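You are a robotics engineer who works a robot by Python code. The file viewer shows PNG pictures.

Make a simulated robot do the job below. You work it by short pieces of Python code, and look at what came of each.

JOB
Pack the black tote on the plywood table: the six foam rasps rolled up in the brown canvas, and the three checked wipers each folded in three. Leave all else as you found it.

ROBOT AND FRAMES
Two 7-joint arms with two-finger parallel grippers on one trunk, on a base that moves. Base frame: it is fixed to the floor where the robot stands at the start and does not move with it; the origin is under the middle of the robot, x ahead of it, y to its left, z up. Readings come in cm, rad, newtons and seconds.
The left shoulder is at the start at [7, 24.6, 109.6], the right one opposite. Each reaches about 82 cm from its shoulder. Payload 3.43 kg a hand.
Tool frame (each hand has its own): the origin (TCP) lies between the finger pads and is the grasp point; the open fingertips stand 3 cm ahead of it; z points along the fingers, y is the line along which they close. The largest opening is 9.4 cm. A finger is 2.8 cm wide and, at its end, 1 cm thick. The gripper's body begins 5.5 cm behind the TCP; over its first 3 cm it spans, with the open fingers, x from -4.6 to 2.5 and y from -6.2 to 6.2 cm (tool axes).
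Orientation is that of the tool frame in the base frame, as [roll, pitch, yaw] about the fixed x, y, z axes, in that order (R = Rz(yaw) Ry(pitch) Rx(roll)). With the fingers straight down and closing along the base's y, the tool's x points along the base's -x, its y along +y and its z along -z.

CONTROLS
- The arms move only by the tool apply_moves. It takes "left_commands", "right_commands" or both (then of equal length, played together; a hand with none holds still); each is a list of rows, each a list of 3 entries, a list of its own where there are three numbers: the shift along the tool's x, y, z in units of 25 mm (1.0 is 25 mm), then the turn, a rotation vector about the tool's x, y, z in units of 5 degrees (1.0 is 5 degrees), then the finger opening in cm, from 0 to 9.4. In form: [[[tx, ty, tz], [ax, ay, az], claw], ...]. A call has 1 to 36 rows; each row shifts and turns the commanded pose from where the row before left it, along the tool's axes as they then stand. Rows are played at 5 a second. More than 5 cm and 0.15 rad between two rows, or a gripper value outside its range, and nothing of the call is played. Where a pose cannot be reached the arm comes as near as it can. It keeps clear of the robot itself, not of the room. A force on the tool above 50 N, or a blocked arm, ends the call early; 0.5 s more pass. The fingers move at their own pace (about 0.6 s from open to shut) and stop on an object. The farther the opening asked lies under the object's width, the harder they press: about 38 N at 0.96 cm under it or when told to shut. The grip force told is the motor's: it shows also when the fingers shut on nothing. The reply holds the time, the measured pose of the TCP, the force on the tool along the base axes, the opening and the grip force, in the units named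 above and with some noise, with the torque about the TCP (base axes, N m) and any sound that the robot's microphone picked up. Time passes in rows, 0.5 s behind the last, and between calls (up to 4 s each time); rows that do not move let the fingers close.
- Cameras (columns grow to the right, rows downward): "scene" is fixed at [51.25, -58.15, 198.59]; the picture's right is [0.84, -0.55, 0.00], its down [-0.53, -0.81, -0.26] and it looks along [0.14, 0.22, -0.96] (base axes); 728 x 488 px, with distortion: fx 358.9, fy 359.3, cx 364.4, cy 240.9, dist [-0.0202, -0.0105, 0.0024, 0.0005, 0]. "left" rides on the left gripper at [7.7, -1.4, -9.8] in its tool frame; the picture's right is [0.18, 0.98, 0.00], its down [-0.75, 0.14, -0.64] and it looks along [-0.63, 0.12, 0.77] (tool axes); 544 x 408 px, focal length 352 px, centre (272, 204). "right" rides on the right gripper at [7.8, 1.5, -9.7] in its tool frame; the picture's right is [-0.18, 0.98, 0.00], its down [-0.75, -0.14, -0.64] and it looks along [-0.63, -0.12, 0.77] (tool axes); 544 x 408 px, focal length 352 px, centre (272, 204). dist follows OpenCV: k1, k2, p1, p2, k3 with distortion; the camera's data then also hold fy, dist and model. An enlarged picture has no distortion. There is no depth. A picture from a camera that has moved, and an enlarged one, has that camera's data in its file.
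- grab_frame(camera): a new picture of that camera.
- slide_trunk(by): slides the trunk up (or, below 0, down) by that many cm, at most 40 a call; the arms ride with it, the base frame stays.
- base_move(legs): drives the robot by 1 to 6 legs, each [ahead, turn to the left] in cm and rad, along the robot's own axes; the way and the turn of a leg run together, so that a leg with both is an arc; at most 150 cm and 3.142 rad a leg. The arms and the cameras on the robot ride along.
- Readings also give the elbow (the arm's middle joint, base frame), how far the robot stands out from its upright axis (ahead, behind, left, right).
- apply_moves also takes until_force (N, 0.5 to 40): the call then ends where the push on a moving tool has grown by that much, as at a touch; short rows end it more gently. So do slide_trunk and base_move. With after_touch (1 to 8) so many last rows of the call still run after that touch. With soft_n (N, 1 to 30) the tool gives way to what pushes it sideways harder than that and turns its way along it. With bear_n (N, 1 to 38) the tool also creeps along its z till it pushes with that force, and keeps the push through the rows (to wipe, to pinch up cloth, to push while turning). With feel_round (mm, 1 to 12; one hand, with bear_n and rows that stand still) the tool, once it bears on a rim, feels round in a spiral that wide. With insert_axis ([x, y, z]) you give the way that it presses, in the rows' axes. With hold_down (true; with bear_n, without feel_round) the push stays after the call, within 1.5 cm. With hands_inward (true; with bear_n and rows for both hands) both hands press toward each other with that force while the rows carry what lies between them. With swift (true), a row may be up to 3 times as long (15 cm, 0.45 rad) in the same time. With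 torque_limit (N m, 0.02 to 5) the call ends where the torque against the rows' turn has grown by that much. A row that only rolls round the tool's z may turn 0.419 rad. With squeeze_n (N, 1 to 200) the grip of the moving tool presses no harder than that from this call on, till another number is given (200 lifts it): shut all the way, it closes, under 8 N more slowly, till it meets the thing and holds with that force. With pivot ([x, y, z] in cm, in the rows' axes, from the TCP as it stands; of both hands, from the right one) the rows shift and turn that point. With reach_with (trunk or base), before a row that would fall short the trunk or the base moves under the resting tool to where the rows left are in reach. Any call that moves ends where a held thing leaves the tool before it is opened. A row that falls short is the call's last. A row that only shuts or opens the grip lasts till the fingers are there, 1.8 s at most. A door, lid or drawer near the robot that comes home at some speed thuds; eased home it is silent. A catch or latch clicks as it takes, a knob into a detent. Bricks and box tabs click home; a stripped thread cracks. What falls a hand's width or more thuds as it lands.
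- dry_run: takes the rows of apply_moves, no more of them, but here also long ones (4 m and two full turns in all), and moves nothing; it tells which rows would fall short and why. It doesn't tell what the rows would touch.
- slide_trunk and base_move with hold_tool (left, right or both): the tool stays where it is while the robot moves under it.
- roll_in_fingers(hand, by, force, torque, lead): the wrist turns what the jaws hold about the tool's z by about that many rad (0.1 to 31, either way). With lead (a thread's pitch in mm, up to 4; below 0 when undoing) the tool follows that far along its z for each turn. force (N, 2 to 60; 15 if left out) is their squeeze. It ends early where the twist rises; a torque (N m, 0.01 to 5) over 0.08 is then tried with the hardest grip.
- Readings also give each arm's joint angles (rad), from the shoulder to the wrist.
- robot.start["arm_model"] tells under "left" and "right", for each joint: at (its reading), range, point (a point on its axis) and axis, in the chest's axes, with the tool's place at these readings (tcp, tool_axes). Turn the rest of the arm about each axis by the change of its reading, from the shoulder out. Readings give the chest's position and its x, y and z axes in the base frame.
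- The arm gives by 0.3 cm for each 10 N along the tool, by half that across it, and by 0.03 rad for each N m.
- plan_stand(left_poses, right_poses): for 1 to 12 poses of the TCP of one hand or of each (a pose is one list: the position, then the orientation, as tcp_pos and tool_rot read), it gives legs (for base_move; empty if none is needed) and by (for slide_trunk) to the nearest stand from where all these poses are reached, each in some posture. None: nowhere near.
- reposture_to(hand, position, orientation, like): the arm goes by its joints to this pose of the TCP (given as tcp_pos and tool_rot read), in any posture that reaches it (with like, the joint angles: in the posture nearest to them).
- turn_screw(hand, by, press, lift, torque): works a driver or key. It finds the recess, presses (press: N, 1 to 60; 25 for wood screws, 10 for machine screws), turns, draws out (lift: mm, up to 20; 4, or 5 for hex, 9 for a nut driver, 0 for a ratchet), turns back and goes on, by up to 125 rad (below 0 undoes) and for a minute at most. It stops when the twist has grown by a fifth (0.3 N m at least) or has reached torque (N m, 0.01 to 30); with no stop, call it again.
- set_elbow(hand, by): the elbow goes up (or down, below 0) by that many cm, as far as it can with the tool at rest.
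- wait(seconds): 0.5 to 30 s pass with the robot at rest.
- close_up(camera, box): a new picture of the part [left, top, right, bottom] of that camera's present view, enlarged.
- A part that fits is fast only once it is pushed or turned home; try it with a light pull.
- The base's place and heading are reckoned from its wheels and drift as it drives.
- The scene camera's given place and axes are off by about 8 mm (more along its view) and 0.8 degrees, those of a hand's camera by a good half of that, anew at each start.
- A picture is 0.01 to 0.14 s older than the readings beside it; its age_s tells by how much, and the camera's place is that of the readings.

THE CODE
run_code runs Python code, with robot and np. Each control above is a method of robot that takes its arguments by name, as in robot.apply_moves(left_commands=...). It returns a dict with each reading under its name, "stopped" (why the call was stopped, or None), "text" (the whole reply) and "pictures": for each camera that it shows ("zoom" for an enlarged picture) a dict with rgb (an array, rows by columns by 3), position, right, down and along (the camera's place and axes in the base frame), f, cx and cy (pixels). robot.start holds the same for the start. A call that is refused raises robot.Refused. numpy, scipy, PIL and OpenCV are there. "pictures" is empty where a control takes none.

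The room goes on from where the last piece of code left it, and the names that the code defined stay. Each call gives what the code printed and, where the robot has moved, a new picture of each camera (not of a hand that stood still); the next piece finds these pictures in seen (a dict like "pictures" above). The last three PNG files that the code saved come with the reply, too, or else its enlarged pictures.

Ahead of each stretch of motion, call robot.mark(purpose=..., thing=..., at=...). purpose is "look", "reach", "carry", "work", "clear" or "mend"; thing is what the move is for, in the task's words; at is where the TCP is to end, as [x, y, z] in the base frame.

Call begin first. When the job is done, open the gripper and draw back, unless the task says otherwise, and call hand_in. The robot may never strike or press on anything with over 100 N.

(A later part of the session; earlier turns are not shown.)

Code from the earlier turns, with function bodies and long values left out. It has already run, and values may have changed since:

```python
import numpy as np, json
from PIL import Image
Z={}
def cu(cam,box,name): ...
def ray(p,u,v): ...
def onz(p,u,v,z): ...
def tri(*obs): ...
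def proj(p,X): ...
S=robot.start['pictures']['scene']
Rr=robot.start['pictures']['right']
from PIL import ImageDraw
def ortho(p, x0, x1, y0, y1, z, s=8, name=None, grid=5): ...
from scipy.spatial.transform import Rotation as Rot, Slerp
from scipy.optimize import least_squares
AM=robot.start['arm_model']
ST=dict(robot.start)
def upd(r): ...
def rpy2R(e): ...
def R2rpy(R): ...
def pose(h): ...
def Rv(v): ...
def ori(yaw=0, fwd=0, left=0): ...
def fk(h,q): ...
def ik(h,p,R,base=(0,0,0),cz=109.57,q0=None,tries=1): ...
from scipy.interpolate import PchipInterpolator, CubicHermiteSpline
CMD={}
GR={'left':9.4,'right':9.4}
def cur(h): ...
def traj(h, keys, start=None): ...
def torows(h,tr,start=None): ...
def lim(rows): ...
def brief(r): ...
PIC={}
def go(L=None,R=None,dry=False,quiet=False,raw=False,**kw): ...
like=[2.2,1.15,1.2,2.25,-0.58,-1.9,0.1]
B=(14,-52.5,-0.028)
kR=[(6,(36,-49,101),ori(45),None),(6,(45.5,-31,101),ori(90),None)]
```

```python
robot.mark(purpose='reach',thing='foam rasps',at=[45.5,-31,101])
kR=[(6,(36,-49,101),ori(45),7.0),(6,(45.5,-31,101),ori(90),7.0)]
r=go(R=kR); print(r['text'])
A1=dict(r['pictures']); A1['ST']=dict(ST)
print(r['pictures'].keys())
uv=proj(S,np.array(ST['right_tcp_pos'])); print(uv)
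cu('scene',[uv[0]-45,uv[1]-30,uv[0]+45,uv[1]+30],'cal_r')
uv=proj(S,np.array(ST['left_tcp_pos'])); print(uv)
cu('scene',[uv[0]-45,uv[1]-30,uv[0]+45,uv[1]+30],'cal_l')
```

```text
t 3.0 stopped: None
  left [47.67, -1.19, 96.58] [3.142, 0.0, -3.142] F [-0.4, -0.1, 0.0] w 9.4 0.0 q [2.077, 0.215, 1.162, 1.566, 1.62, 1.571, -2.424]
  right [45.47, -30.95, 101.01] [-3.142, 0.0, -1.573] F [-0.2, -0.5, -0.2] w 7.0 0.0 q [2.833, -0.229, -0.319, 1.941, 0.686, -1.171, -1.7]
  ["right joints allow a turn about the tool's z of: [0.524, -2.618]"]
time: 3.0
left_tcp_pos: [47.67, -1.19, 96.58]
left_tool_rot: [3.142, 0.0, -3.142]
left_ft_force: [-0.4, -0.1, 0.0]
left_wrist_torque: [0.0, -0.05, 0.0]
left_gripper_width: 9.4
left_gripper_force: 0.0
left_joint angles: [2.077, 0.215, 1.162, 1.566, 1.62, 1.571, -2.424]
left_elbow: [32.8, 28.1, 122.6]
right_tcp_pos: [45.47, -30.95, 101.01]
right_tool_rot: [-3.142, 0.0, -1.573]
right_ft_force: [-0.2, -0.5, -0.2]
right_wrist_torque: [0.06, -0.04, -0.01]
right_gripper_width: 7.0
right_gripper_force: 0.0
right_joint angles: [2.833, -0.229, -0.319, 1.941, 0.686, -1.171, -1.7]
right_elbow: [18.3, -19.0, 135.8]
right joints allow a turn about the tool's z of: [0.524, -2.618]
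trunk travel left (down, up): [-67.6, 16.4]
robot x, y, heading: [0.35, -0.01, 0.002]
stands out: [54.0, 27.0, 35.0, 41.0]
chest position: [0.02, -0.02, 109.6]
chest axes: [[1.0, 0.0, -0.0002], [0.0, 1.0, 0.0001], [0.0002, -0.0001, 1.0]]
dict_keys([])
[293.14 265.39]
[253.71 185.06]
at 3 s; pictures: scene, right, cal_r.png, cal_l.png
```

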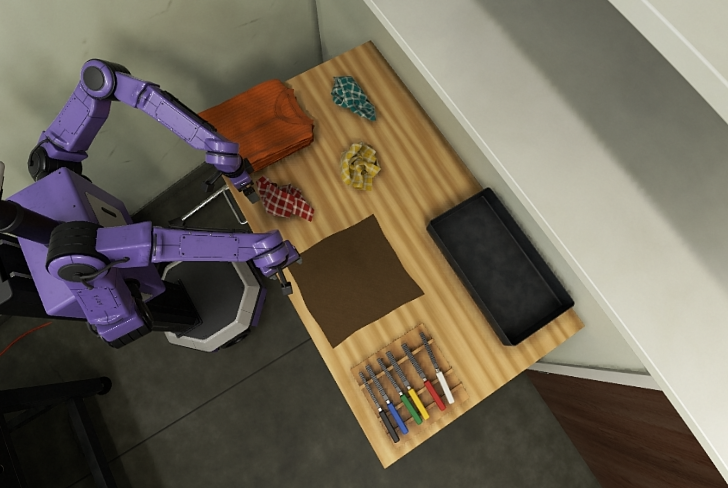

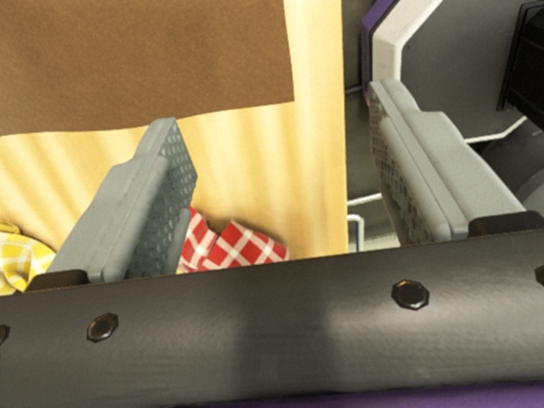

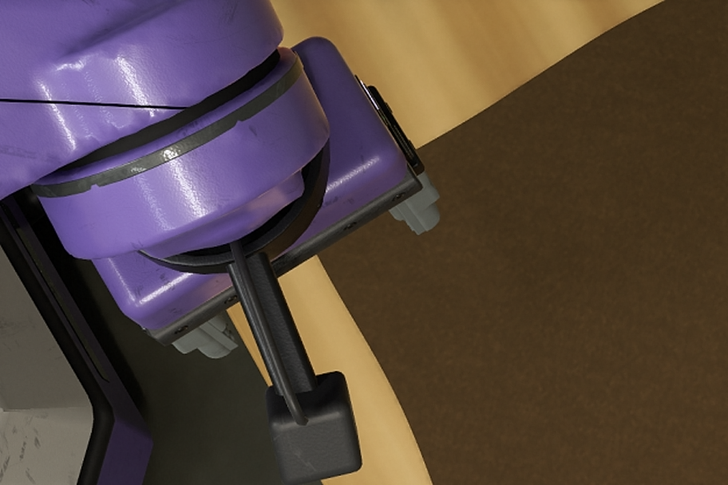

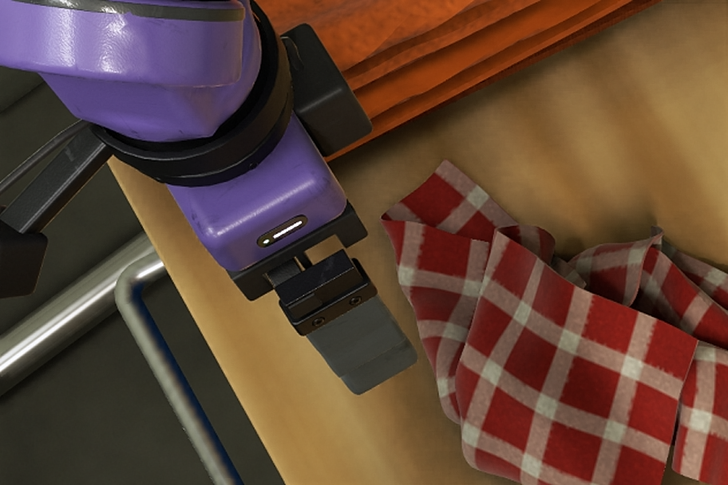

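```python
A1={'scene':seen['scene'],'right':seen['right'],'ST':dict(ST)}
def overlay(p,pts,name,segs=None,scale=1):
    I=Image.fromarray(p['rgb']).resize((p['rgb'].shape[1]*scale,p['rgb'].shape[0]*scale),Image.BICUBIC); D=ImageDraw.Draw(I)
    for X in pts:
        u,v=(proj(p,X)+.5)*scale; D.ellipse([u-2,v-2,u+2,v+2],outline=(0,255,0))
    for a,b in segs or []:
        D.line([tuple((proj(p,a)+.5)*scale),tuple((proj(p,b)+.5)*scale)],fill=(255,0,255))
    I.save(name+'.png')
def fingersegs(h):
    p,R=pose(h); w=ST[h+'_gripper_width']/2; s=[]
    for sg in(1,-1):
        c=[p+R@np.array([x,sg*y,3.]) for x,y in[(1.4,w),(1.4,w+1),(-1.4,w+1),(-1.4,w)]]
        s+=[(c[i],c[(i+1)%4]) for i in range(4)]
        s+=[(k,k-R[:,2]*3) for k in c]
    return s
overlay(Z['cal_l'],[],'a',fingersegs('left'))
overlay(Z['cal_r'],[],'b',fingersegs('right'))
overlay(seen['right'],[],'c',fingersegs('right'),2)
print(tri((Z['canvas'],145,194),(seen['right'],294,101)))
for z in (81,81.5): print(onz(seen['right'],294,101,z),onz(Z['canvas'],145,194,z))
```

```text
(array([ 43.42, -22.04,  75.29]), [1.49, 1.49])
[ 44.54 -25.49  81.  ] [ 42.59 -22.88  81.  ]
[ 44.53 -25.71  81.5 ] [ 42.63 -23.03  81.5 ]
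at 3 s; pictures: a.png, b.png, c.png
```

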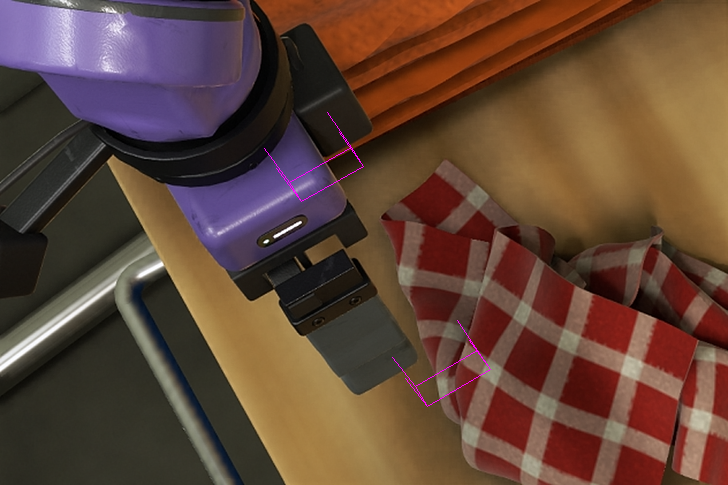

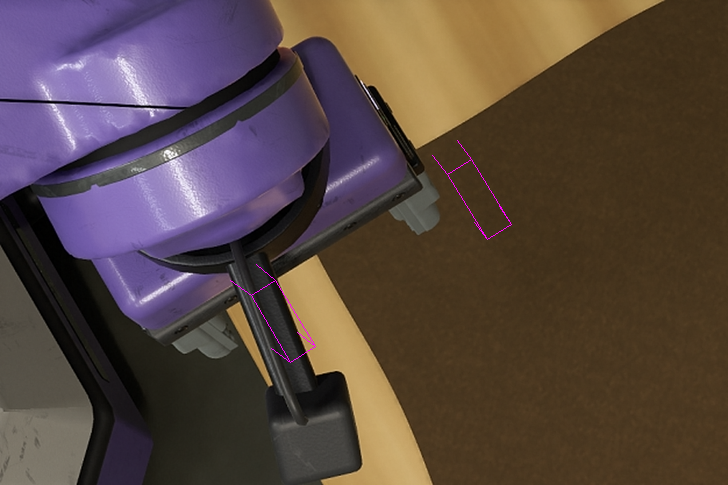

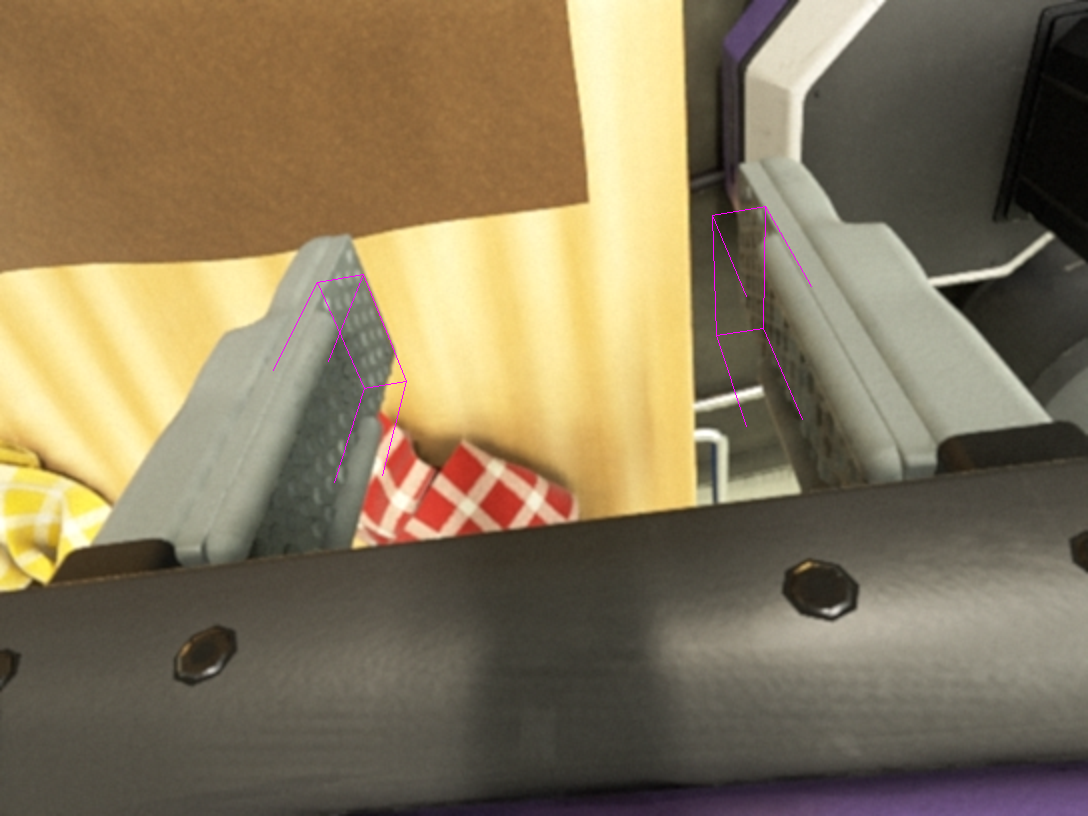

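```python
cu('right',[120,60,440,300],'rA')
cu('left',[110,60,450,315],'lA')
def up(p,box,name,k=5):
    l,t,r_,b=box; I=Image.fromarray(p['rgb']).crop(box).resize(((r_-l)*k,(b-t)*k),Image.BICUBIC); D=ImageDraw.Draw(I,'RGBA')
    for u in range((l//20+1)*20,r_,20): D.line([((u-l+.5)*k,0),((u-l+.5)*k,8)],fill=(255,0,0)); D.text(((u-l+.5)*k+2,8),str(u),fill=(255,0,0))
    for v in range((t//20+1)*20,b,20): D.line([(0,(v-t+.5)*k),(8,(v-t+.5)*k)],fill=(255,0,0)); D.text((10,(v-t+.5)*k-5),str(v),fill=(255,0,0))
    I.save(name+'.png')
up(Rr,(110,50,450,260),'r0',3)
```

```text
at 3 s; pictures: rA.png, lA.png, r0.png
```

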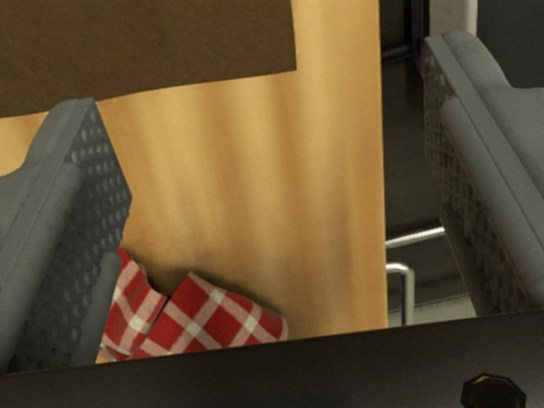

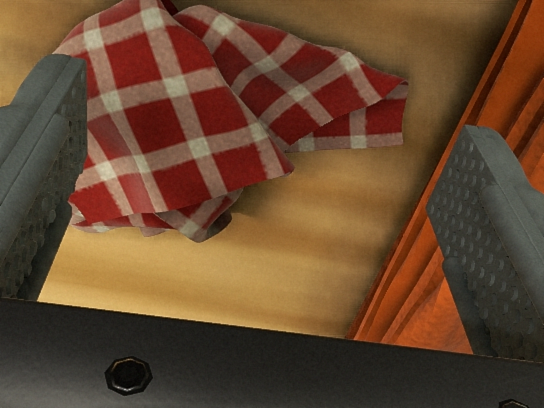

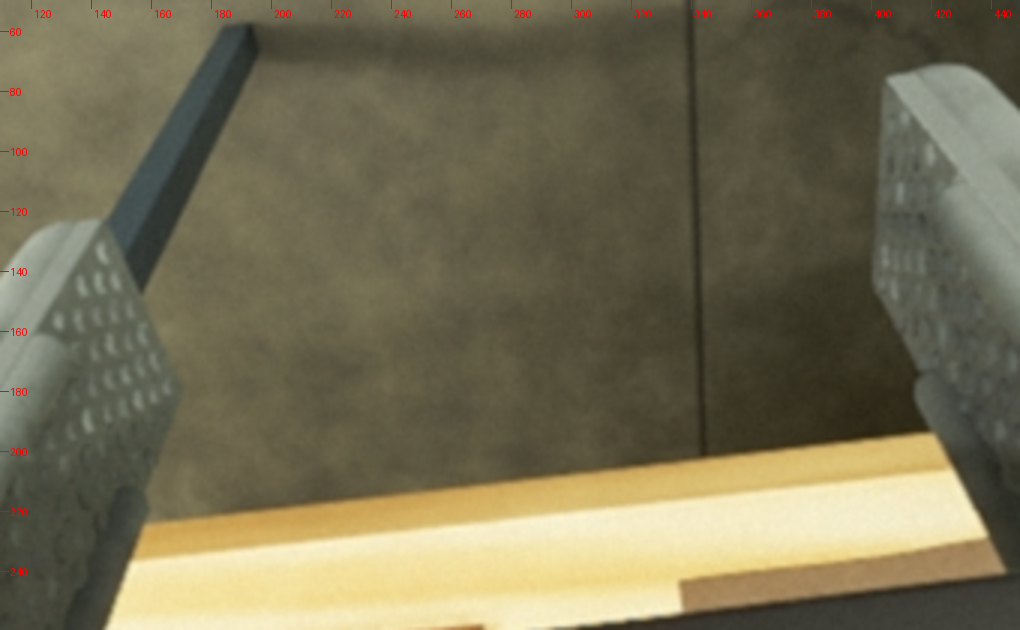

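```python
CAL={'scene':np.zeros(6),'left':np.zeros(6),'right':np.zeros(6)}
def corr(p,d,odo=None):
    q=dict(p); M=np.array([p['right'],p['down'],p['along']],float).T
    U,_,Vt=np.linalg.svd(M); M=U@Vt
    pos=np.array(p['position'],float)+M@d[:3]; M=M@Rv(d[3:])
    if odo is not None:
        Rz=Rv([0,0,odo[2]]); pos=Rz@(pos-PIV)+PIV+np.array([odo[0],odo[1],0]); M=Rz@M
    q['position']=pos; q['right'],q['down'],q['along']=M.T; return q
PIV=np.array([60.,-50,0])
OBS=[] # cam, pic, stand, uv, target, sigma px ; target: ('f',tcp,R,sx,sy,w,outer) or ('t',name) on the table or ('p',name)
def fo(cam,pic,st,uv,h,S_,sx,sy,outer=0,sig=2):
    OBS.append((cam,pic,st,uv,('f',np.array(S_[h+'_tcp_pos']),rpy2R(S_[h+'_tool_rot']),sx,sy,S_[h+'_gripper_width'],outer,h==cam),sig))
S0=robot.start; S1=A1['ST']
for uv,sx,sy in [((144.5,123.3),1,-1),((170,179),-1,-1),((404.8,75),1,1),((400.5,143),-1,1)]: fo('right',Rr,0,uv,'right',S0,sx,sy,sig=1.5)
for uv,sx,sy in [((94,98),1,-1),((131.5,198),-1,-1),((425,38),1,1),((425,157),-1,1)]: fo('right',Z['rA'],0,uv,'right',S1,sx,sy,sig=2.5)
for uv,sx,sy in [((86,58),1,-1),((465,125),1,1),((427,210),-1,1)]: fo('left',Z['lA'],0,uv,'left',S1,sx,sy,sig=2.5)
fo('scene',Z['cal_l'],0,(355,397),'left',S1,1,-1,0.7,4); fo('scene',Z['cal_l'],0,(419,361),'left',S1,-1,-1,0.7,4)
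fo('scene',Z['cal_r'],0,(418,236),'right',S1,1,-1,0,3); fo('scene',Z['cal_r'],0,(238,349),'right',S1,1,1,0,3)
def ob(cam,pic,st,uv,kind,name,sig=1.5): OBS.append((cam,pic,st,uv,(kind,name),sig))
ob('scene',Z['canvas'],0,(296,464),'t','cNR'); ob('right',Z['rz'],0,(351,142),'t','cNR')
ob('scene',Z['canvas'],0,(145,194),'t','cNL'); ob('right',Z['rA'],0,(296.5,69.5),'t','cNL')
for i,(a,b) in enumerate([((206,72),(474,237)),((146,126),(480,165)),((252,137),(350,265)),((236,105),(424,233)),((320,241),(244,238)),((300,300),(216,168)),((362,323),(145,187)),((349,378),(123,117))]):
    ob('scene',Z['red'],0,a,'p','r%d'%i,3); ob('left',Z['redL'],0,b,'p','r%d'%i,3)
ob('right',Z['rA'],0,(217,296),'p','r7',2.5); ob('right',Z['rA'],0,(192,327),'p','r6',3)
ob('scene',Z['red'],0,(401,392),'p','r8',3); ob('right',Z['rA'],0,(190,272),'p','r8',2.5)
def BA(nst=0,ztprior=None,verbose=True):
    names=sorted({o[4][1] for o in OBS if o[4][0]!='f'}); kind={o[4][1]:o[4][0] for o in OBS if o[4][0]!='f'}
    init={}
    for o in OBS:
        if o[4][0]!='f' and o[4][1] not in init: init[o[4][1]]=onz(o[1],*o[3],82.)
    n0=22+3*nst
    x0=np.r_[np.zeros(18),81.5,0,0,0,np.zeros(3*nst),np.concatenate([init[n] for n in names])]
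    ci={'scene':0,'left':6,'right':12}
    def f(x,det=False):
        res=[]; out=[]
        for cam,pic,st,uv,t,sig in OBS:
            odo=x[22+3*(st-1):22+3*st] if st>0 else None   # odometry frame -> world
            q=corr(pic,x[ci[cam]:ci[cam]+6],odo if cam!='scene' else None)
            if t[0]=='f':
                X=t[1]+t[2]@np.array([t[3]*(1.4+x[19]),t[4]*(t[5]/2+x[20]+t[6]),3+x[21]])
                if odo is not None: X=Rv([0,0,odo[2]])@(X-PIV)+PIV+[odo[0],odo[1],0]
            else:
                k=n0+3*names.index(t[1]); X=x[k:k+3].copy()
                if t[0]=='t': X[2]=x[18]+0.1
            e=(proj(q,X)-uv); res+=list(e/sig); out.append((cam,t[0] if t[0]=='f' else t[1],np.round(e,1)))
        res+=list(x[0:3]/[.6,.6,1.2])+list(x[3:6]/np.radians(.7))
        for k in(6,12): res+=list(x[k:k+3]/[.35,.35,.6])+list(x[k+3:k+6]/np.radians(.4))
        res+=list(x[19:22]/0.15)
        for s in range(nst): res+=list(x[22+3*s:25+3*s]/[3,3,.05])
        if ztprior: res.append((x[18]-ztprior[0])/ztprior[1])
        res+=[1e-3*(x[n0+3*i+2]-82) for i in range(len(names))]
        return out if det else np.array(res)
    s=least_squares(f,x0,loss='soft_l1'); x=s.x
    cov=np.linalg.pinv(s.jac.T@s.jac); sd=np.sqrt(np.diag(cov))
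    for c,k in ci.items(): CAL[c]=x[k:k+6]; print(c,x[k:k+3],np.degrees(x[k+3:k+6]),'sd',sd[k:k+3],np.degrees(sd[k+3:k+6]))
    print('zt',x[18],sd[18],'finger',x[19:22],'odo',np.round(x[22:n0],4).tolist(),'cost',s.cost)
    if verbose: print([(a,b,c.tolist()) for a,b,c in f(x,True)])
    return x,{n:x[n0+3*i:n0+3*i+3] for i,n in enumerate(names)}
x,PT=BA(); print(PT)
```

```text
scene [0.26 0.28 0.65] [ 0.23  1.13 -0.36] sd [0.57 0.5  0.52] [0.26 0.31 0.32]
left [-0.36  0.08  0.02] [-0.3  -0.1  -0.13] sd [0.12 0.15 0.23] [0.45 0.39 0.32]
right [-0.2   0.75  1.32] [0.83 0.1  0.  ] sd [0.09 0.18 0.23] [0.56 0.29 0.3 ]
zt 79.13447156258638 0.5133082943449568 finger [-0.04  0.08  0.  ] odo [] cost 33.15323360238064
[('right', 'f', [-2.1, 0.7]), ('right', 'f', [-1.3, 2.8]), ('right', 'f', [-1.9, 2.5]), ('right', 'f', [-1.1, 2.5]), ('right', 'f', [0.8, -2.1]), ('right', 'f', [2.1, -1.2]), ('right', 'f', [2.9, -1.6]), ('right', 'f', [3.6, -6.5]), ('left', 'f', [0.3, 0.4]), ('left', 'f', [0.5, 0.3]), ('left', 'f', [-1.1, -2.7]), ('scene', 'f', [-0.5, -0.4]), ('scene', 'f', [-2.3, 0.2]), ('scene', 'f', [0.2, 3.1]), ('scene', 'f', [1.0, -0.1]), ('scene', 'cNR', [-0.4, -0.9]), ('right', 'cNR', [-0.7, -0.1]), ('scene', 'cNL', [0.1, 2.2]), ('right', 'cNL', [-0.2, 0.6]), ('scene', 'r0', [0.3, 1.3]), ('left', 'r0', [1.0, 0.8]), ('scene', 'r1', [0.1, 1.0]), ('left', 'r1', [0.7, 0.6]), ('scene', 'r2', [0.1, 0.9]), ('left', 'r2', [0.6, 0.6]), ('scene', 'r3', [0.3, 2.9]), ('left', 'r3', [1.8, 1.6]), ('scene', 'r4', [0.3, -14.7]), ('left', 'r4', [-2.0, -3.2]), ('scene', 'r5', [0.7, -10.2]), ('left', 'r5', [-1.5, -3.3]), ('scene', 'r6', [0.1, -2.1]), ('left', 'r6', [-0.8, 1.0]), ('scene', 'r7', [-1.1, -0.6]), ('left', 'r7', [-0.3, 7.0]), ('right', 'r7', [3.7, -7.0]), ('right', 'r6', [5.1,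 -3.3]), ('scene', 'r8', [0.0, 0.0]), ('right', 'r8', [0.0, 0.0])]
{'cNL': array([ 44.86, -24.07,  82.  ]), 'cNR': array([ 43.88, -56.25,  82.  ]), 'r0': array([54.44,  7.56, 80.44]), 'r1': array([50.68,  6.32, 81.01]), 'r2': array([54.53,  1.37, 84.35]), 'r3': array([54.77,  5.26, 80.34]), 'r4': array([55.06, -3.25, 82.5 ]), 'r5': array([52.76, -4.83, 81.02]), 'r6': array([54.39, -7.74, 81.08]), 'r7': array([52.47, -9.05, 79.28]), 'r8': array([ 54.2 , -11.02,  79.28])}
at 3 s; pictures: none, as the robot has not moved
```

```python
OBS[:]=[o for o in OBS if not(o[4][0]=='p' and (o[4][1] in('r4','r5') or (o[0]=='right' and o[4][1] in('r6','r7'))))]
x,PT=BA(); ZT=x[18]
def C(cam,p): return corr(p,CAL[cam])
Rc=C('right',Rr); Sc=C('scene',S)
print('legs',onz(Rc,190,62,0),onz(Rc,430,22,0))
print('table',[onz(Sc,*uv,ZT)[:2] for uv in [(385,467),(584,325),(371,41)]])
ortho(Sc,25,125,-100,50,ZT,s=8,name='o',grid=10)
```

```text
scene [ 0.52 -0.01  0.6 ] [ 0.02  0.99 -0.3 ] sd [0.67 0.43 0.5 ] [0.23 0.36 0.31]
left [-0.39  0.11 -0.04] [-0.11  0.01 -0.07] sd [0.11 0.14 0.22] [0.37 0.37 0.31]
right [-0.12  0.57  1.1 ] [-0.08 -0.22  0.04] sd [0.09 0.13 0.23] [0.35 0.32 0.3 ]
zt 79.91982433238171 0.42149958008638366 finger [-0.02  0.12  0.01] odo [] cost 14.88674607571975
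[('right', 'f', [-1.6, 0.7]), ('right', 'f', [-0.4, 2.3]), ('right', 'f', [-2.5, 2.4]), ('right', 'f', [-1.5, 2.3]), ('right', 'f', [0.8, -1.9]), ('right', 'f', [2.8, -1.8]), ('right', 'f', [2.4, -1.7]), ('right', 'f', [3.3, -6.9]), ('left', 'f', [-0.7, 0.4]), ('left', 'f', [1.0, 0.5]), ('left', 'f', [-1.0, -1.6]), ('scene', 'f', [-0.4, -0.9]), ('scene', 'f', [-1.4, -0.9]), ('scene', 'f', [1.2, 1.3]), ('scene', 'f', [0.4, -0.5]), ('scene', 'cNR', [-0.2, -0.2]), ('right', 'cNR', [-0.2, 0.1]), ('scene', 'cNL', [0.2, -0.4]), ('right', 'cNL', [0.1, -0.1]), ('scene', 'r0', [0.0, 0.0]), ('left', 'r0', [0.0, 0.0]), ('scene', 'r1', [-0.0, -0.2]), ('left', 'r1', [-0.1, -0.1]), ('scene', 'r2', [-0.0, -0.2]), ('left', 'r2', [-0.1, -0.1]), ('scene', 'r3', [0.2, 1.5]), ('left', 'r3', [1.1, 1.0]), ('scene', 'r6', [0.4, -1.7]), ('left', 'r6', [-0.7, -1.3]), ('scene', 'r7', [-0.8, 2.3]), ('left', 'r7', [0.7, 1.8]), ('scene', 'r8', [-0.1, -0.0]), ('right', 'r8', [-0.1, -0.0])]
legs [ 42.37 -89.59   0.  ] [ 44.42 -19.1    0.  ]
table [array([ 38.77, -93.1 ]), array([116.  , -95.21]), array([119.67,  36.74])]
at 3 s; pictures: o.png
```

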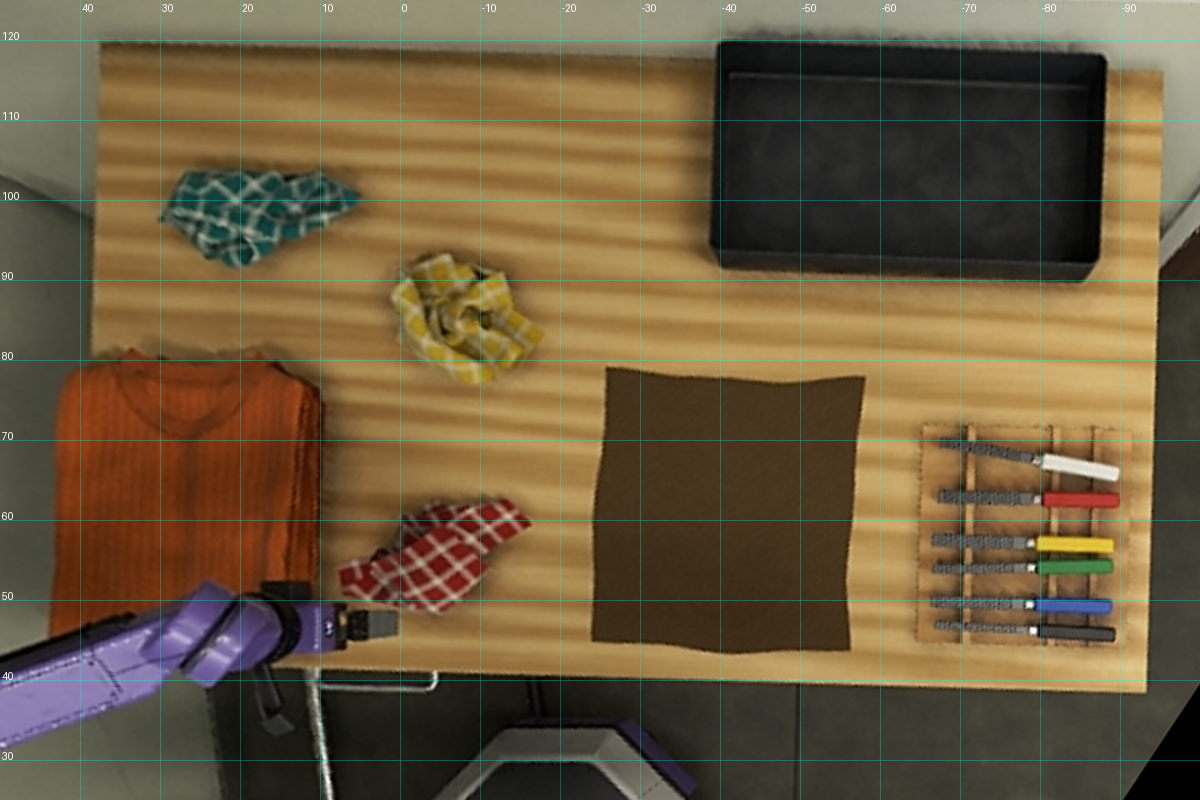

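```python
robot.mark(purpose='reach',thing='foam rasps',at=[54.6,-85.6,101])
r=upd(robot.base_move(legs=[[0,-1.573],[43,0],[16,1.543]])); CMD.clear(); print(r['text'])
```

```text
time: 13.6
left_tcp_pos: [56.6, -55.05, 96.64]
left_tool_rot: [3.142, 0.0, 3.129]
left_ft_force: [-0.4, 0.2, 0.0]
left_wrist_torque: [-0.04, -0.06, 0.0]
left_gripper_width: 9.4
left_gripper_force: 0.1
left_joint angles: [2.077, 0.215, 1.164, 1.566, 1.62, 1.573, -2.424]
left_elbow: [42.1, -25.6, 122.6]
right_tcp_pos: [54.04, -84.81, 101.04]
right_tool_rot: [3.142, 0.0, -1.587]
right_ft_force: [0.2, 0.2, 0.1]
right_wrist_torque: [-0.04, 0.05, -0.01]
right_gripper_width: 7.0
right_gripper_force: 0.0
right_joint angles: [2.833, -0.225, -0.318, 1.939, 0.681, -1.173, -1.696]
right_elbow: [27.0, -72.6, 135.8]
trunk travel left (down, up): [-67.6, 16.4]
robot x, y, heading: [9.24, -53.45, -0.012]
stands out: [54.0, 27.0, 35.0, 41.0]
chest position: [8.98, -53.25, 109.6]
chest axes: [[0.9999, -0.0127, -0.0001], [0.0127, 0.9999, -0.0001], [0.0001, 0.0001, 1.0]]
at 14 s; pictures: scene, right, left
```

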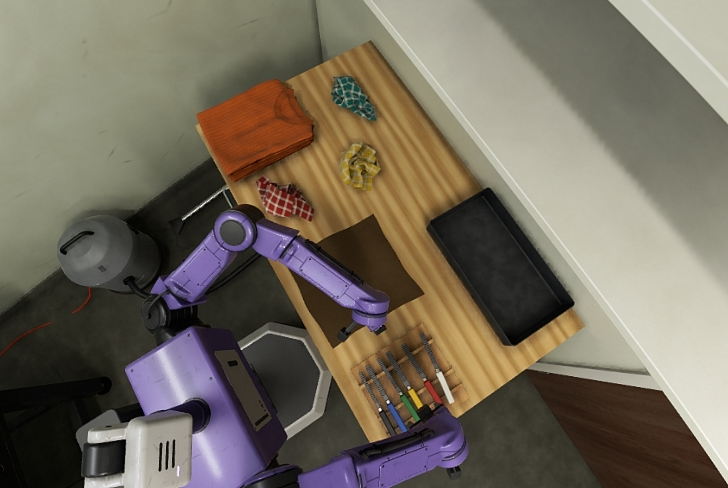

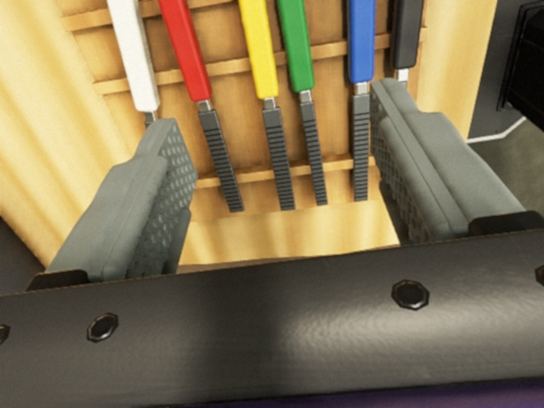

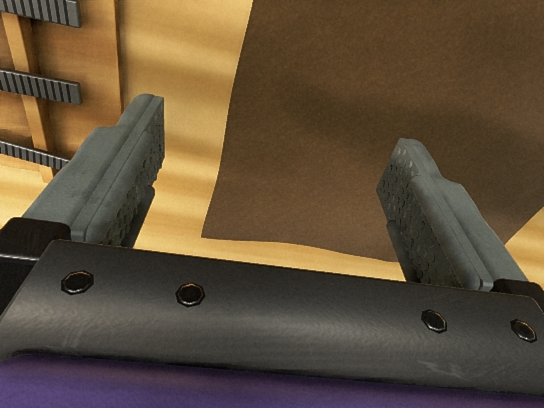

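```python
A2={'scene':seen['scene'],'right':seen['right'],'left':seen['left'],'ST':dict(ST)}
up(seen['right'],(80,0,440,260),'a',3)
up(seen['left'],(0,0,260,260),'b',3)
p=cu('scene',[345,320,465,410],'rk3')
```

```text
at 14 s; pictures: a.png, b.png, rk3.png
```

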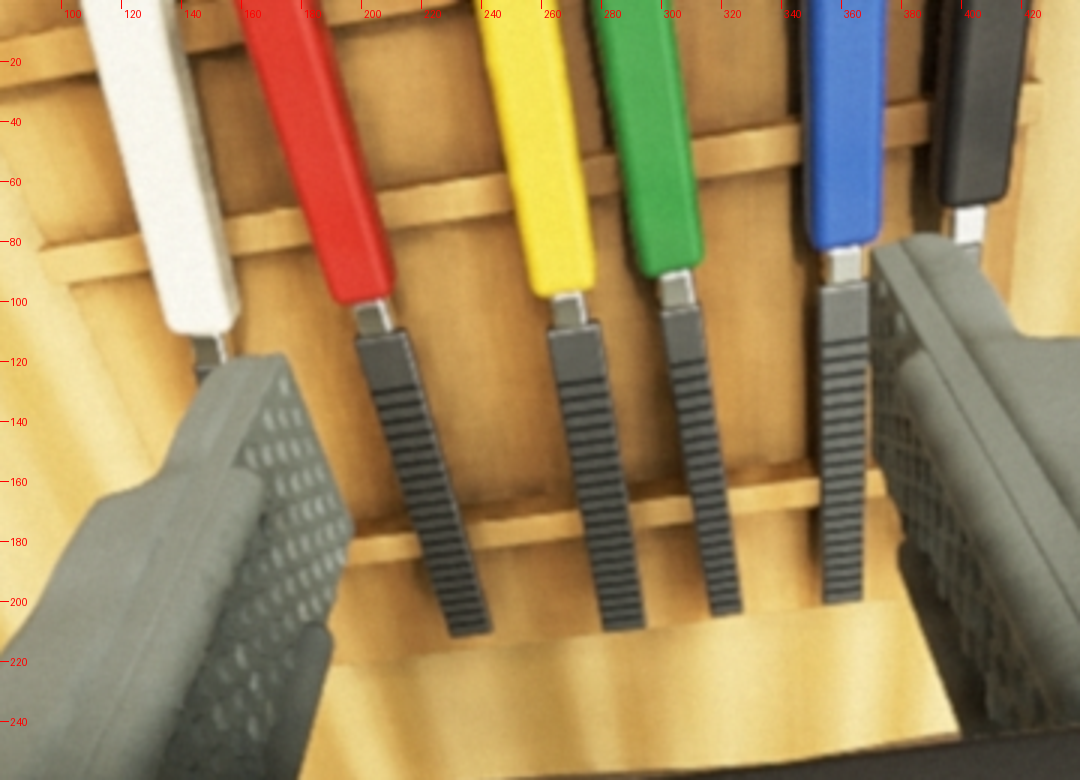

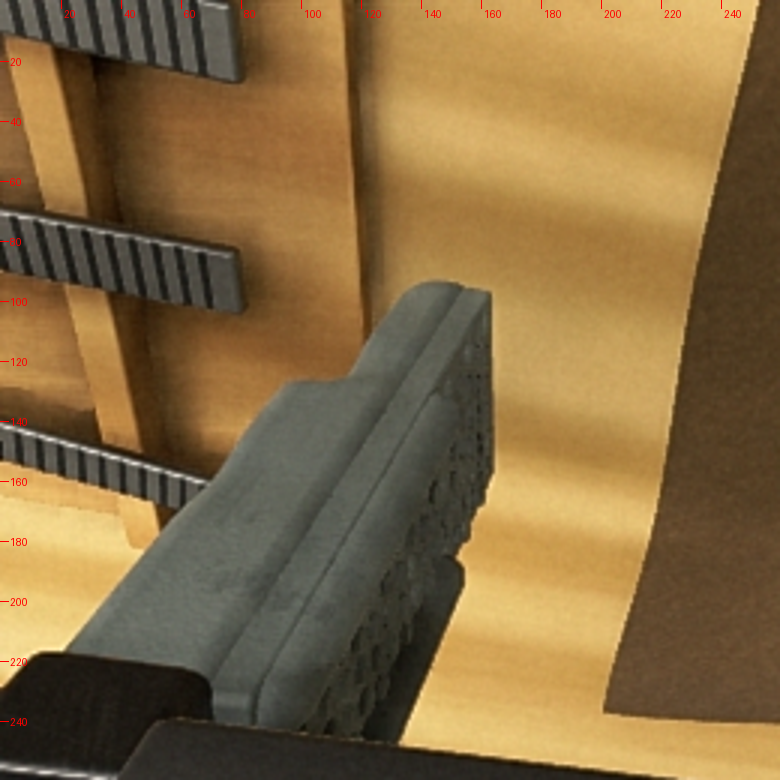

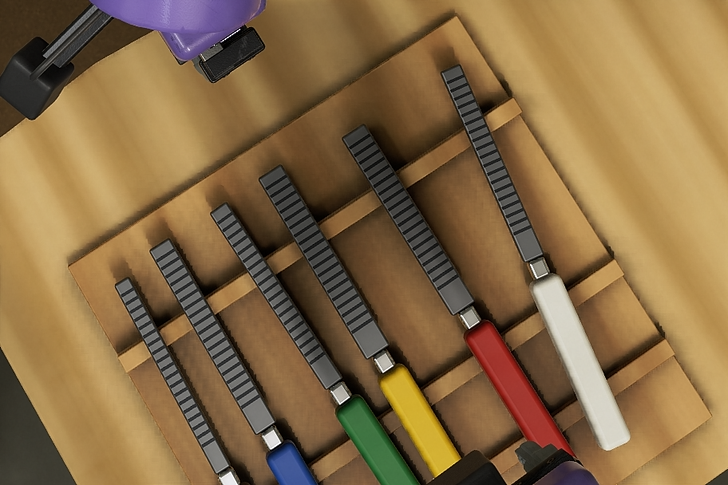

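```python
def un(box,k,X,Y): return (box[0]+X/k-.5, box[1]+Y/k-.5)
sc={'t_black':(123,282),'t_blue':(159,243),'t_green':(219,207),'t_yellow':(269,171),'t_red':(353,131),'f_blue':(272,438),'f_green':(340,393),'f_yellow':(383,361),'f_red':(469,317),'f_white':(539,269),'f_black':(229,479)}
rt={'t_red':(471,634),'t_yellow':(624,629),'t_green':(727,614),'t_blue':(842,602),'f_red':(371,317),'f_yellow':(568,309),'f_green':(677,288),'f_blue':(845,265),'f_black':(969,224),'f_white':(208,352)}
for n,uv in rt.items():
    ob('scene',Z['rk3'],0,sc[n],'p',n,1.5); ob('right',A2['right'],1,un((80,0),3,*uv),'p',n,1.)
ob('left',A2['left'],1,un((0,0),3,240,280),'p','t_red',1); ob('left',A2['left'],1,un((0,0),3,238,41),'p','t_yellow',1)
ob('left',A2['left'],1,un((0,0),3,604,712),'t','cFR',1); ob('scene',Z['canvas'],0,(583,294),'t','cFR',1.5)
x,PT=BA(1,verbose=True); ZT=x[18]; ODO=x[22:25].copy()
for k,v in PT.items(): print(k,v)
```

```text
scene [ 0.57 -0.07  0.59] [-0.01  0.96 -0.24] sd [0.64 0.4  0.42] [0.22 0.34 0.3 ]
left [-0.39  0.09  0.07] [-0.19  0.03 -0.15] sd [0.11 0.14 0.2 ] [0.35 0.34 0.29]
right [-0.16  0.56  1.22] [-0.05 -0.06  0.05] sd [0.08 0.13 0.2 ] [0.31 0.24 0.28]
zt 79.95233224387796 0.34687112517965535 finger [-0.04  0.09  0.01] odo [1.1808, 0.9977, 0.0075] cost 16.336523878169906
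[('right', 'f', [-1.9, 0.7]), ('right', 'f', [-0.8, 2.3]), ('right', 'f', [-2.2, 2.5]), ('right', 'f', [-1.4, 2.2]), ('right', 'f', [0.8, -2.0]), ('right', 'f', [2.7, -1.9]), ('right', 'f', [2.5, -1.6]), ('right', 'f', [3.1, -7.0]), ('left', 'f', [-0.8, -0.1]), ('left', 'f', [1.1, 0.6]), ('left', 'f', [-1.0, -1.8]), ('scene', 'f', [-0.4, -1.0]), ('scene', 'f', [-2.1, -0.8]), ('scene', 'f', [0.8, 1.8]), ('scene', 'f', [1.7, -0.9]), ('scene', 'cNR', [-0.5, -0.3]), ('right', 'cNR', [-0.4, 0.3]), ('scene', 'cNL', [0.1, -0.1]), ('right', 'cNL', [0.1, -0.0]), ('scene', 'r0', [0.1, 0.3]), ('left', 'r0', [0.2, 0.2]), ('scene', 'r1', [0.0, 0.1]), ('left', 'r1', [0.0, 0.0]), ('scene', 'r2', [-0.0, -0.1]), ('left', 'r2', [-0.1, -0.1]), ('scene', 'r3', [0.2, 1.7]), ('left', 'r3', [1.2, 1.1]), ('scene', 'r6', [0.5, -2.3]), ('left', 'r6', [-0.9, -1.7]), ('scene', 'r7', [-0.5, 1.5]), ('left', 'r7', [0.5, 1.2]), ('scene', 'r8', [-0.5, -0.0]), ('right', 'r8', [-0.5, -0.2]), ('scene', 't_red', [-0.2, -0.2]), ('right', 't_red', [0.3, -0.3]), ('scene', 't_yellow', [0.3, 0.1]), ('right', 't_yellow', [0.5, -0.1]), ('scene', 't_green', [-0.1, 0.0]), ('right', 't_green', [-0.1, 0.0]), ('scene', 't_blue', [0.2, -0.2]), ('right', 't_blue', [0.2, -0.1]), ('scene', 'f_red', [0.3, -0.1]), ('right', 'f_red', [0.2, 0.0]), ('scene', 'f_yellow', [0.3, -0.1]), ('right', 'f_yellow', [0.2, -0.0]), ('scene', 'f_green', [-0.1, 0.1]), ('right', 'f_green', [-0.1, 0.0]), ('scene', 'f_blue', [-0.0, 0.0]), ('right', 'f_blue', [-0.0, 0.0]), ('scene', 'f_black', [-0.4, 0.5]), ('right', 'f_black', [-0.3, 0.1]), ('scene', 'f_white', [-0.5, 0.1]), ('right', 'f_white', [-0.3, -0.0]), ('left', 't_red', [-0.1, 0.3]), ('left', 't_yellow', [0.1, 0.2]), ('left', 'cFR', [-0.1, -0.2]), ('scene', 'cFR', [0.1, -0.4])]
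cFR [ 78.02 -58.4   82.  ]
cNL [ 44.92 -24.14  82.  ]
cNR [ 43.73 -56.39  82.  ]
f_black [ 46.33 -78.74  82.66]
f_blue [ 49.51 -78.3   82.74]
f_green [ 53.98 -78.49  82.65]
f_red [ 62.37 -79.25  82.56]
f_white [ 67.11 -79.28  82.89]
f_yellow [ 56.97 -78.46  82.62]
r0 [54.39  7.55 80.38]
r1 [50.64  6.32 80.96]
r2 [54.5   1.37 84.28]
r3 [54.73  5.26 80.26]
r6 [54.34 -7.73 80.87]
r7 [52.36 -9.06 78.86]
r8 [ 54.06 -11.6   80.56]
t_blue [ 49.92 -66.34  82.44]
t_green [ 53.83 -66.59  82.49]
t_red [ 62.65 -67.36  82.41]
t_yellow [ 57.35 -66.55  82.44]
at 14 s; pictures: none, as the robot has not moved
```

```python
def C(cam,p):
    q=corr(p,CAL[cam])
    if cam=='scene':
        Rz=Rv([0,0,-ODO[2]]); q['position']=Rz@(q['position']-PIV-[ODO[0],ODO[1],0])+PIV
        for k in('right','down','along'): q[k]=Rz@q[k]
    return q
k3=C('scene',Z['rk3']); r2=C('right',A2['right'])
for n,a,b in [('rail end a',(616,259),(48,284)),('rail end b',(624,275),(42,250)),('rail3 r',(356,208),(520,527)),('red handle front',(478,326),(362,298)),('yellow hf',(392,371),(562,291)),('blue hf',(282,447),(843,244))]:
    print(n,tri((k3,*a),(r2,*un((80,0),3,*b))))
r=robot.close_up(camera='scene',box=[330,310,490,460])
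Z['z1']=dict(r['pictures']['zoom']); Z['z1']['rgb']=np.array(Image.open('z1.png'))
ortho(C('scene',Z['z1']),41,73,-94,-64,83,s=30,name='a',grid=2)
ortho(r2,41,73,-94,-64,83,s=30,name='b',grid=2)
ortho(C('scene',Z['canvas']),40,82,-64,-20,80.1,s=20,name='c',grid=2)
```

```text
rail end a (array([ 69.9, -82.6,  81.5]), [0.04, 0.04])
rail end b (array([ 69.72, -83.52,  81.35]), [0.11, 0.11])
rail3 r (array([ 58.92, -71.99,  81.73]), [0.15, 0.15])
red handle front (array([ 61.04, -80.88,  82.67]), [0.03, 0.03])
yellow hf (array([ 55.64, -80.07,  82.89]), [0.02, 0.02])
blue hf (array([ 48.25, -79.87,  82.98]), [0.07, 0.07])
at 14 s; pictures: a.png, b.png, c.png
```

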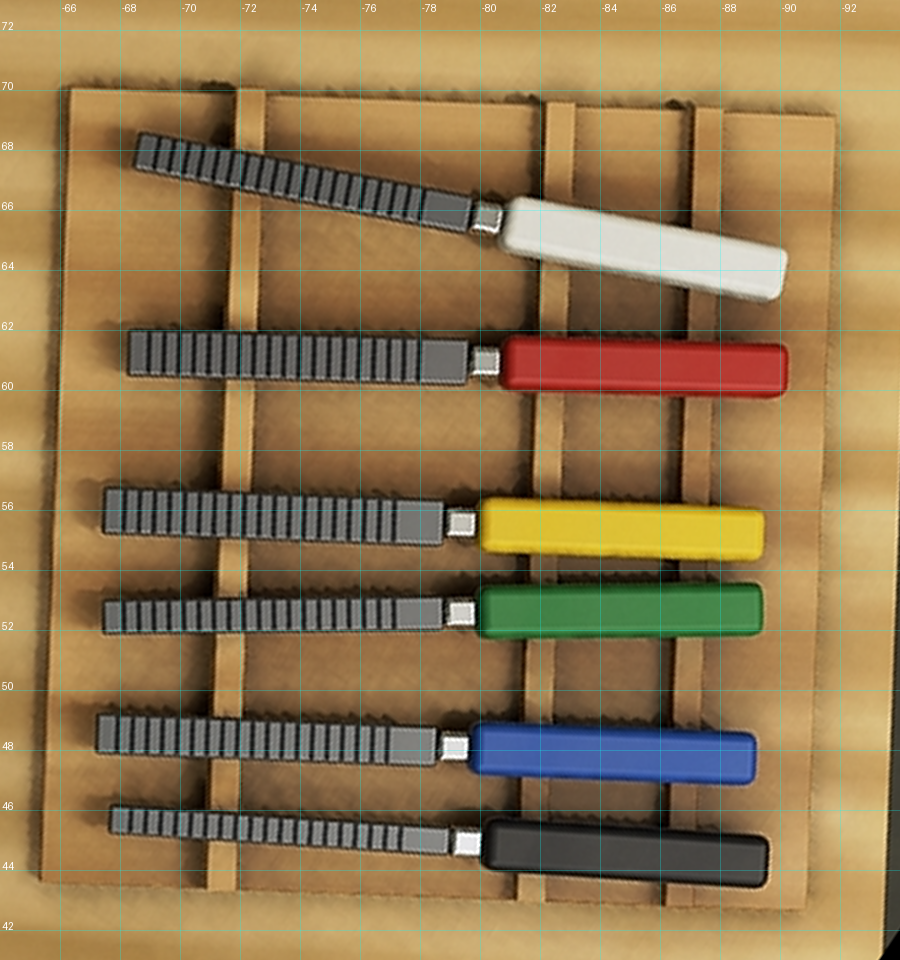

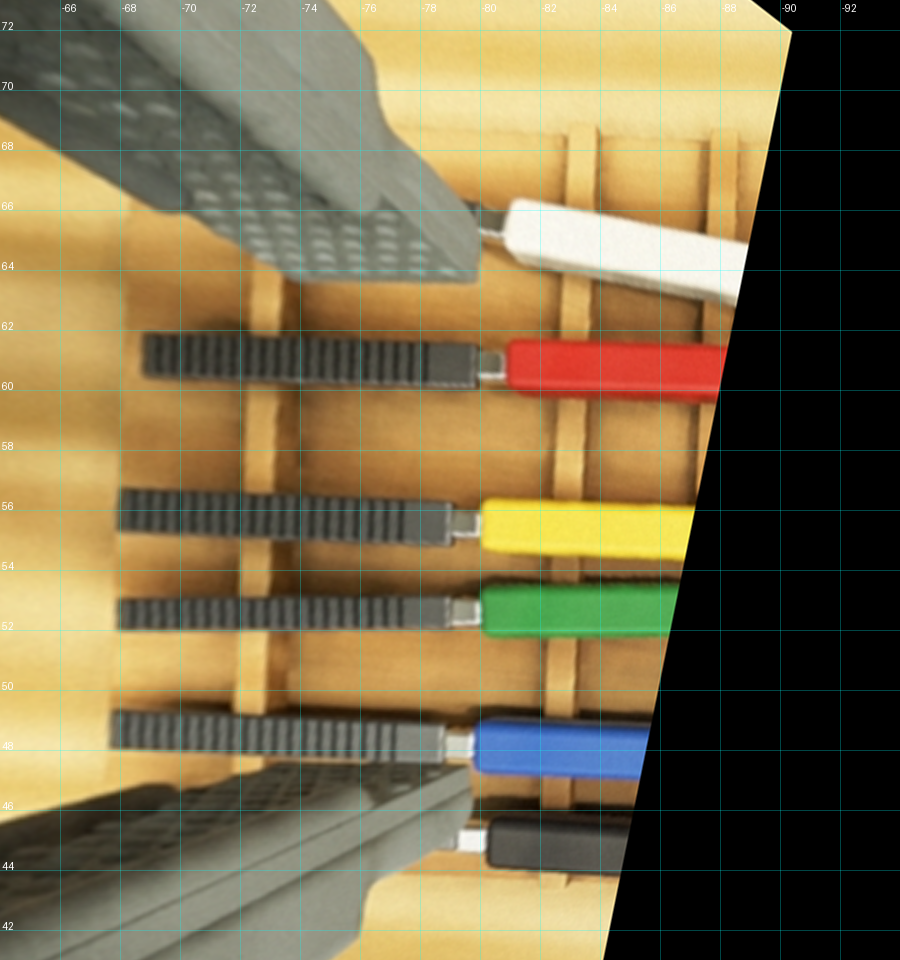

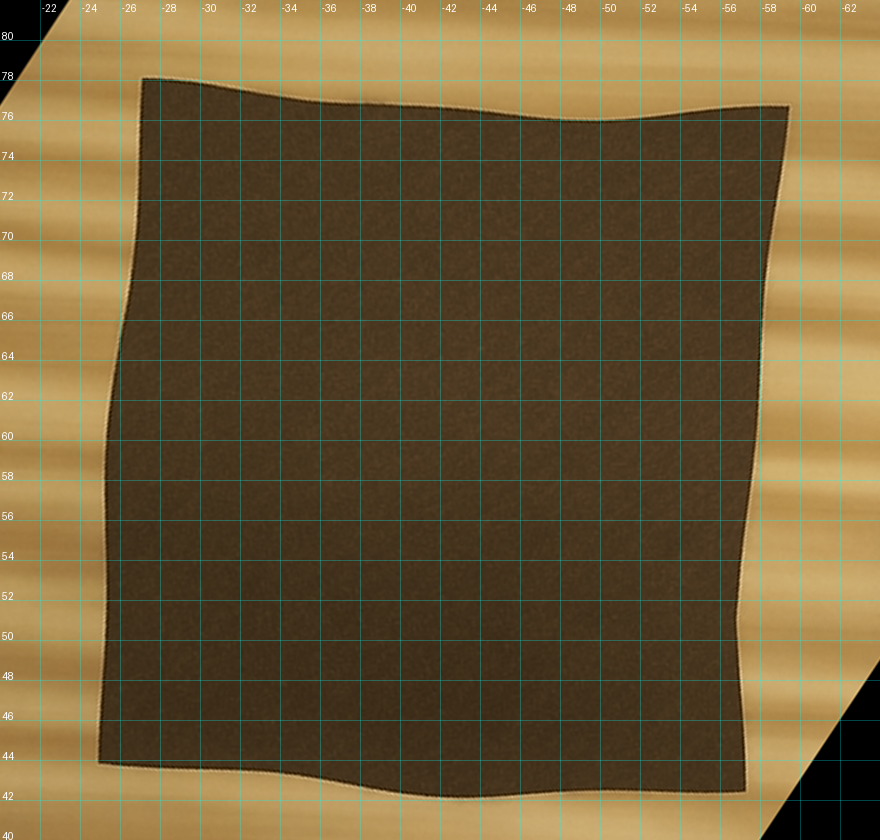

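```python
def bpose():
    cp=ST['chest position']; return (cp[0],cp[1],ST['robot x, y, heading'][2]),cp[2]
B,cz=bpose()
tp=(48,-15,97); tR=ori(-92.9)
e,q=ik('left',tp,tR,base=B,cz=cz,q0=[2.0,1.3,1.2,2.25,-0.7,-1.9,0.0]); print(e,q)
qa=np.array(ST['left_joint angles'])
for s in np.linspace(0,1,7):
    a,b,pts=fk('left',qa+(q-qa)*s); print('   ',a+[B[0],B[1],cz],b[:,2],pts[3])
robot.mark(purpose='reach',thing='brown canvas',at=list(tp))
r=upd(robot.reposture_to(hand='left',position=list(tp),orientation=list(R2rpy(tR)),like=list(q))); CMD.pop('left',None); brief(r)
k=[(5,(46.6,-82.2,90.5),ori(87.2),6.4),(4,(46.45,-81.8,84.9),None,None)]
go(R=k,dry=True)
```

```text
1.058573721192141e-05 [ 2.07  1.6   1.28  2.15 -0.71 -2.18 -0.29]
    [ 56.57 -54.42  96.67] [-0. -0. -1.] [32.81 28.16 12.98]
    [ 69.36 -52.95 103.11] [ 0.59 -0.33 -0.74] [31.43 34.66 12.24]
    [ 71.9  -51.54 113.33] [ 0.71 -0.66 -0.24] [28.8  40.63 10.8 ]
    [ 64.97 -49.1  118.01] [ 0.41 -0.91 -0.01] [25.03 45.75  8.75]
    [ 55.69 -43.43 113.01] [ 0.04 -0.97 -0.26] [20.33 49.77  6.21]
    [ 50.09 -31.83 102.94] [-0.08 -0.66 -0.75] [14.94 52.46  3.3 ]
    [ 47.54 -14.53  97.  ] [ 0.  0. -1.] [ 9.15 53.68  0.2 ]
t 18.2 stopped: None
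  left [47.98, -14.98, 96.99] [-3.142, 0.007, 1.522] F [-0.2, -0.5, 0.4] w 9.4 0.1 q [2.173, 1.606, 1.176, 2.149, -0.703, -2.18, -0.286]
  right [54.03, -84.8, 101.05] [3.142, 0.0, -1.587] F [0.0, 0.5, 0.0] w 7.0 0.0 q [2.833, -0.225, -0.318, 1.939, 0.681, -1.175, -1.695]
{'right_commands': array([3.25, 0.01])} 9 every row is in reach
at 18 s; pictures: scene, left
```

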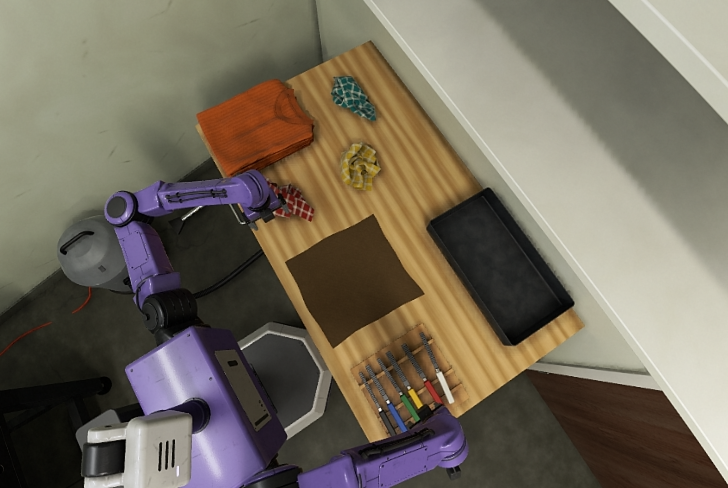

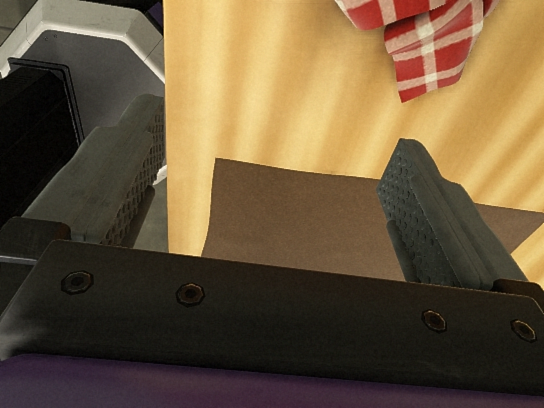

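```python
A3={'left':seen['left']}
print(onz(C('left',seen['left']),216,158,80.05), onz(C('scene',Z['canvas']),145,194,80.05))
ob('left',A3['left'],1,(215.7,157.7),'t','cNL',1)
ob('left',A3['left'],1,(402,103),'p','r9',1); ob('scene',Z['red'],0,(560,422),'p','r9',2)
x,PT=BA(1,verbose=False); ZT=x[18]; ODO=x[22:25].copy()
robot.mark(purpose='reach',thing='black and blue foam rasps',at=[46.45,-81.8,84.9])
r=go(R=[(5,(46.7,-82.2,90.5),ori(87.2),6.4),(5,(46.45,-81.8,85.0),None,None)])
```

```text
[ 43.96 -25.15  80.05] [ 43.91 -25.02  80.05]
scene [ 0.65 -0.08  0.69] [-0.03  0.91 -0.22] sd [0.62 0.4  0.33] [0.21 0.32 0.27]
left [-0.39  0.11  0.03] [-0.12  0.01 -0.18] sd [0.1  0.13 0.19] [0.3  0.28 0.28]
right [-0.16  0.56  1.21] [-0.03 -0.05  0.01] sd [0.07 0.13 0.19] [0.3  0.22 0.27]
zt 79.94891271193013 0.2650949354697313 finger [-0.03  0.09  0.01] odo [1.1883, 1.0612, 0.006] cost 16.575026429588938
t 20.5 stopped: None
  left [48.02, -14.97, 96.97] [-3.142, 0.005, 1.522] F [-0.1, 0.0, 0.0] w 9.4 0.0 q [2.171, 1.606, 1.175, 2.147, -0.707, -2.178, -0.288]
  right [46.45, -81.87, 85.05] [-3.142, -0.002, -1.618] F [0.1, -0.1, 0.3] w 6.4 0.1 q [2.646, -0.129, -0.157, 2.286, 0.597, -0.483, -1.93]
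  ["right joints allow a turn about the tool's z of: [0.873, -2.793]"]
at 21 s; pictures: scene, right
```

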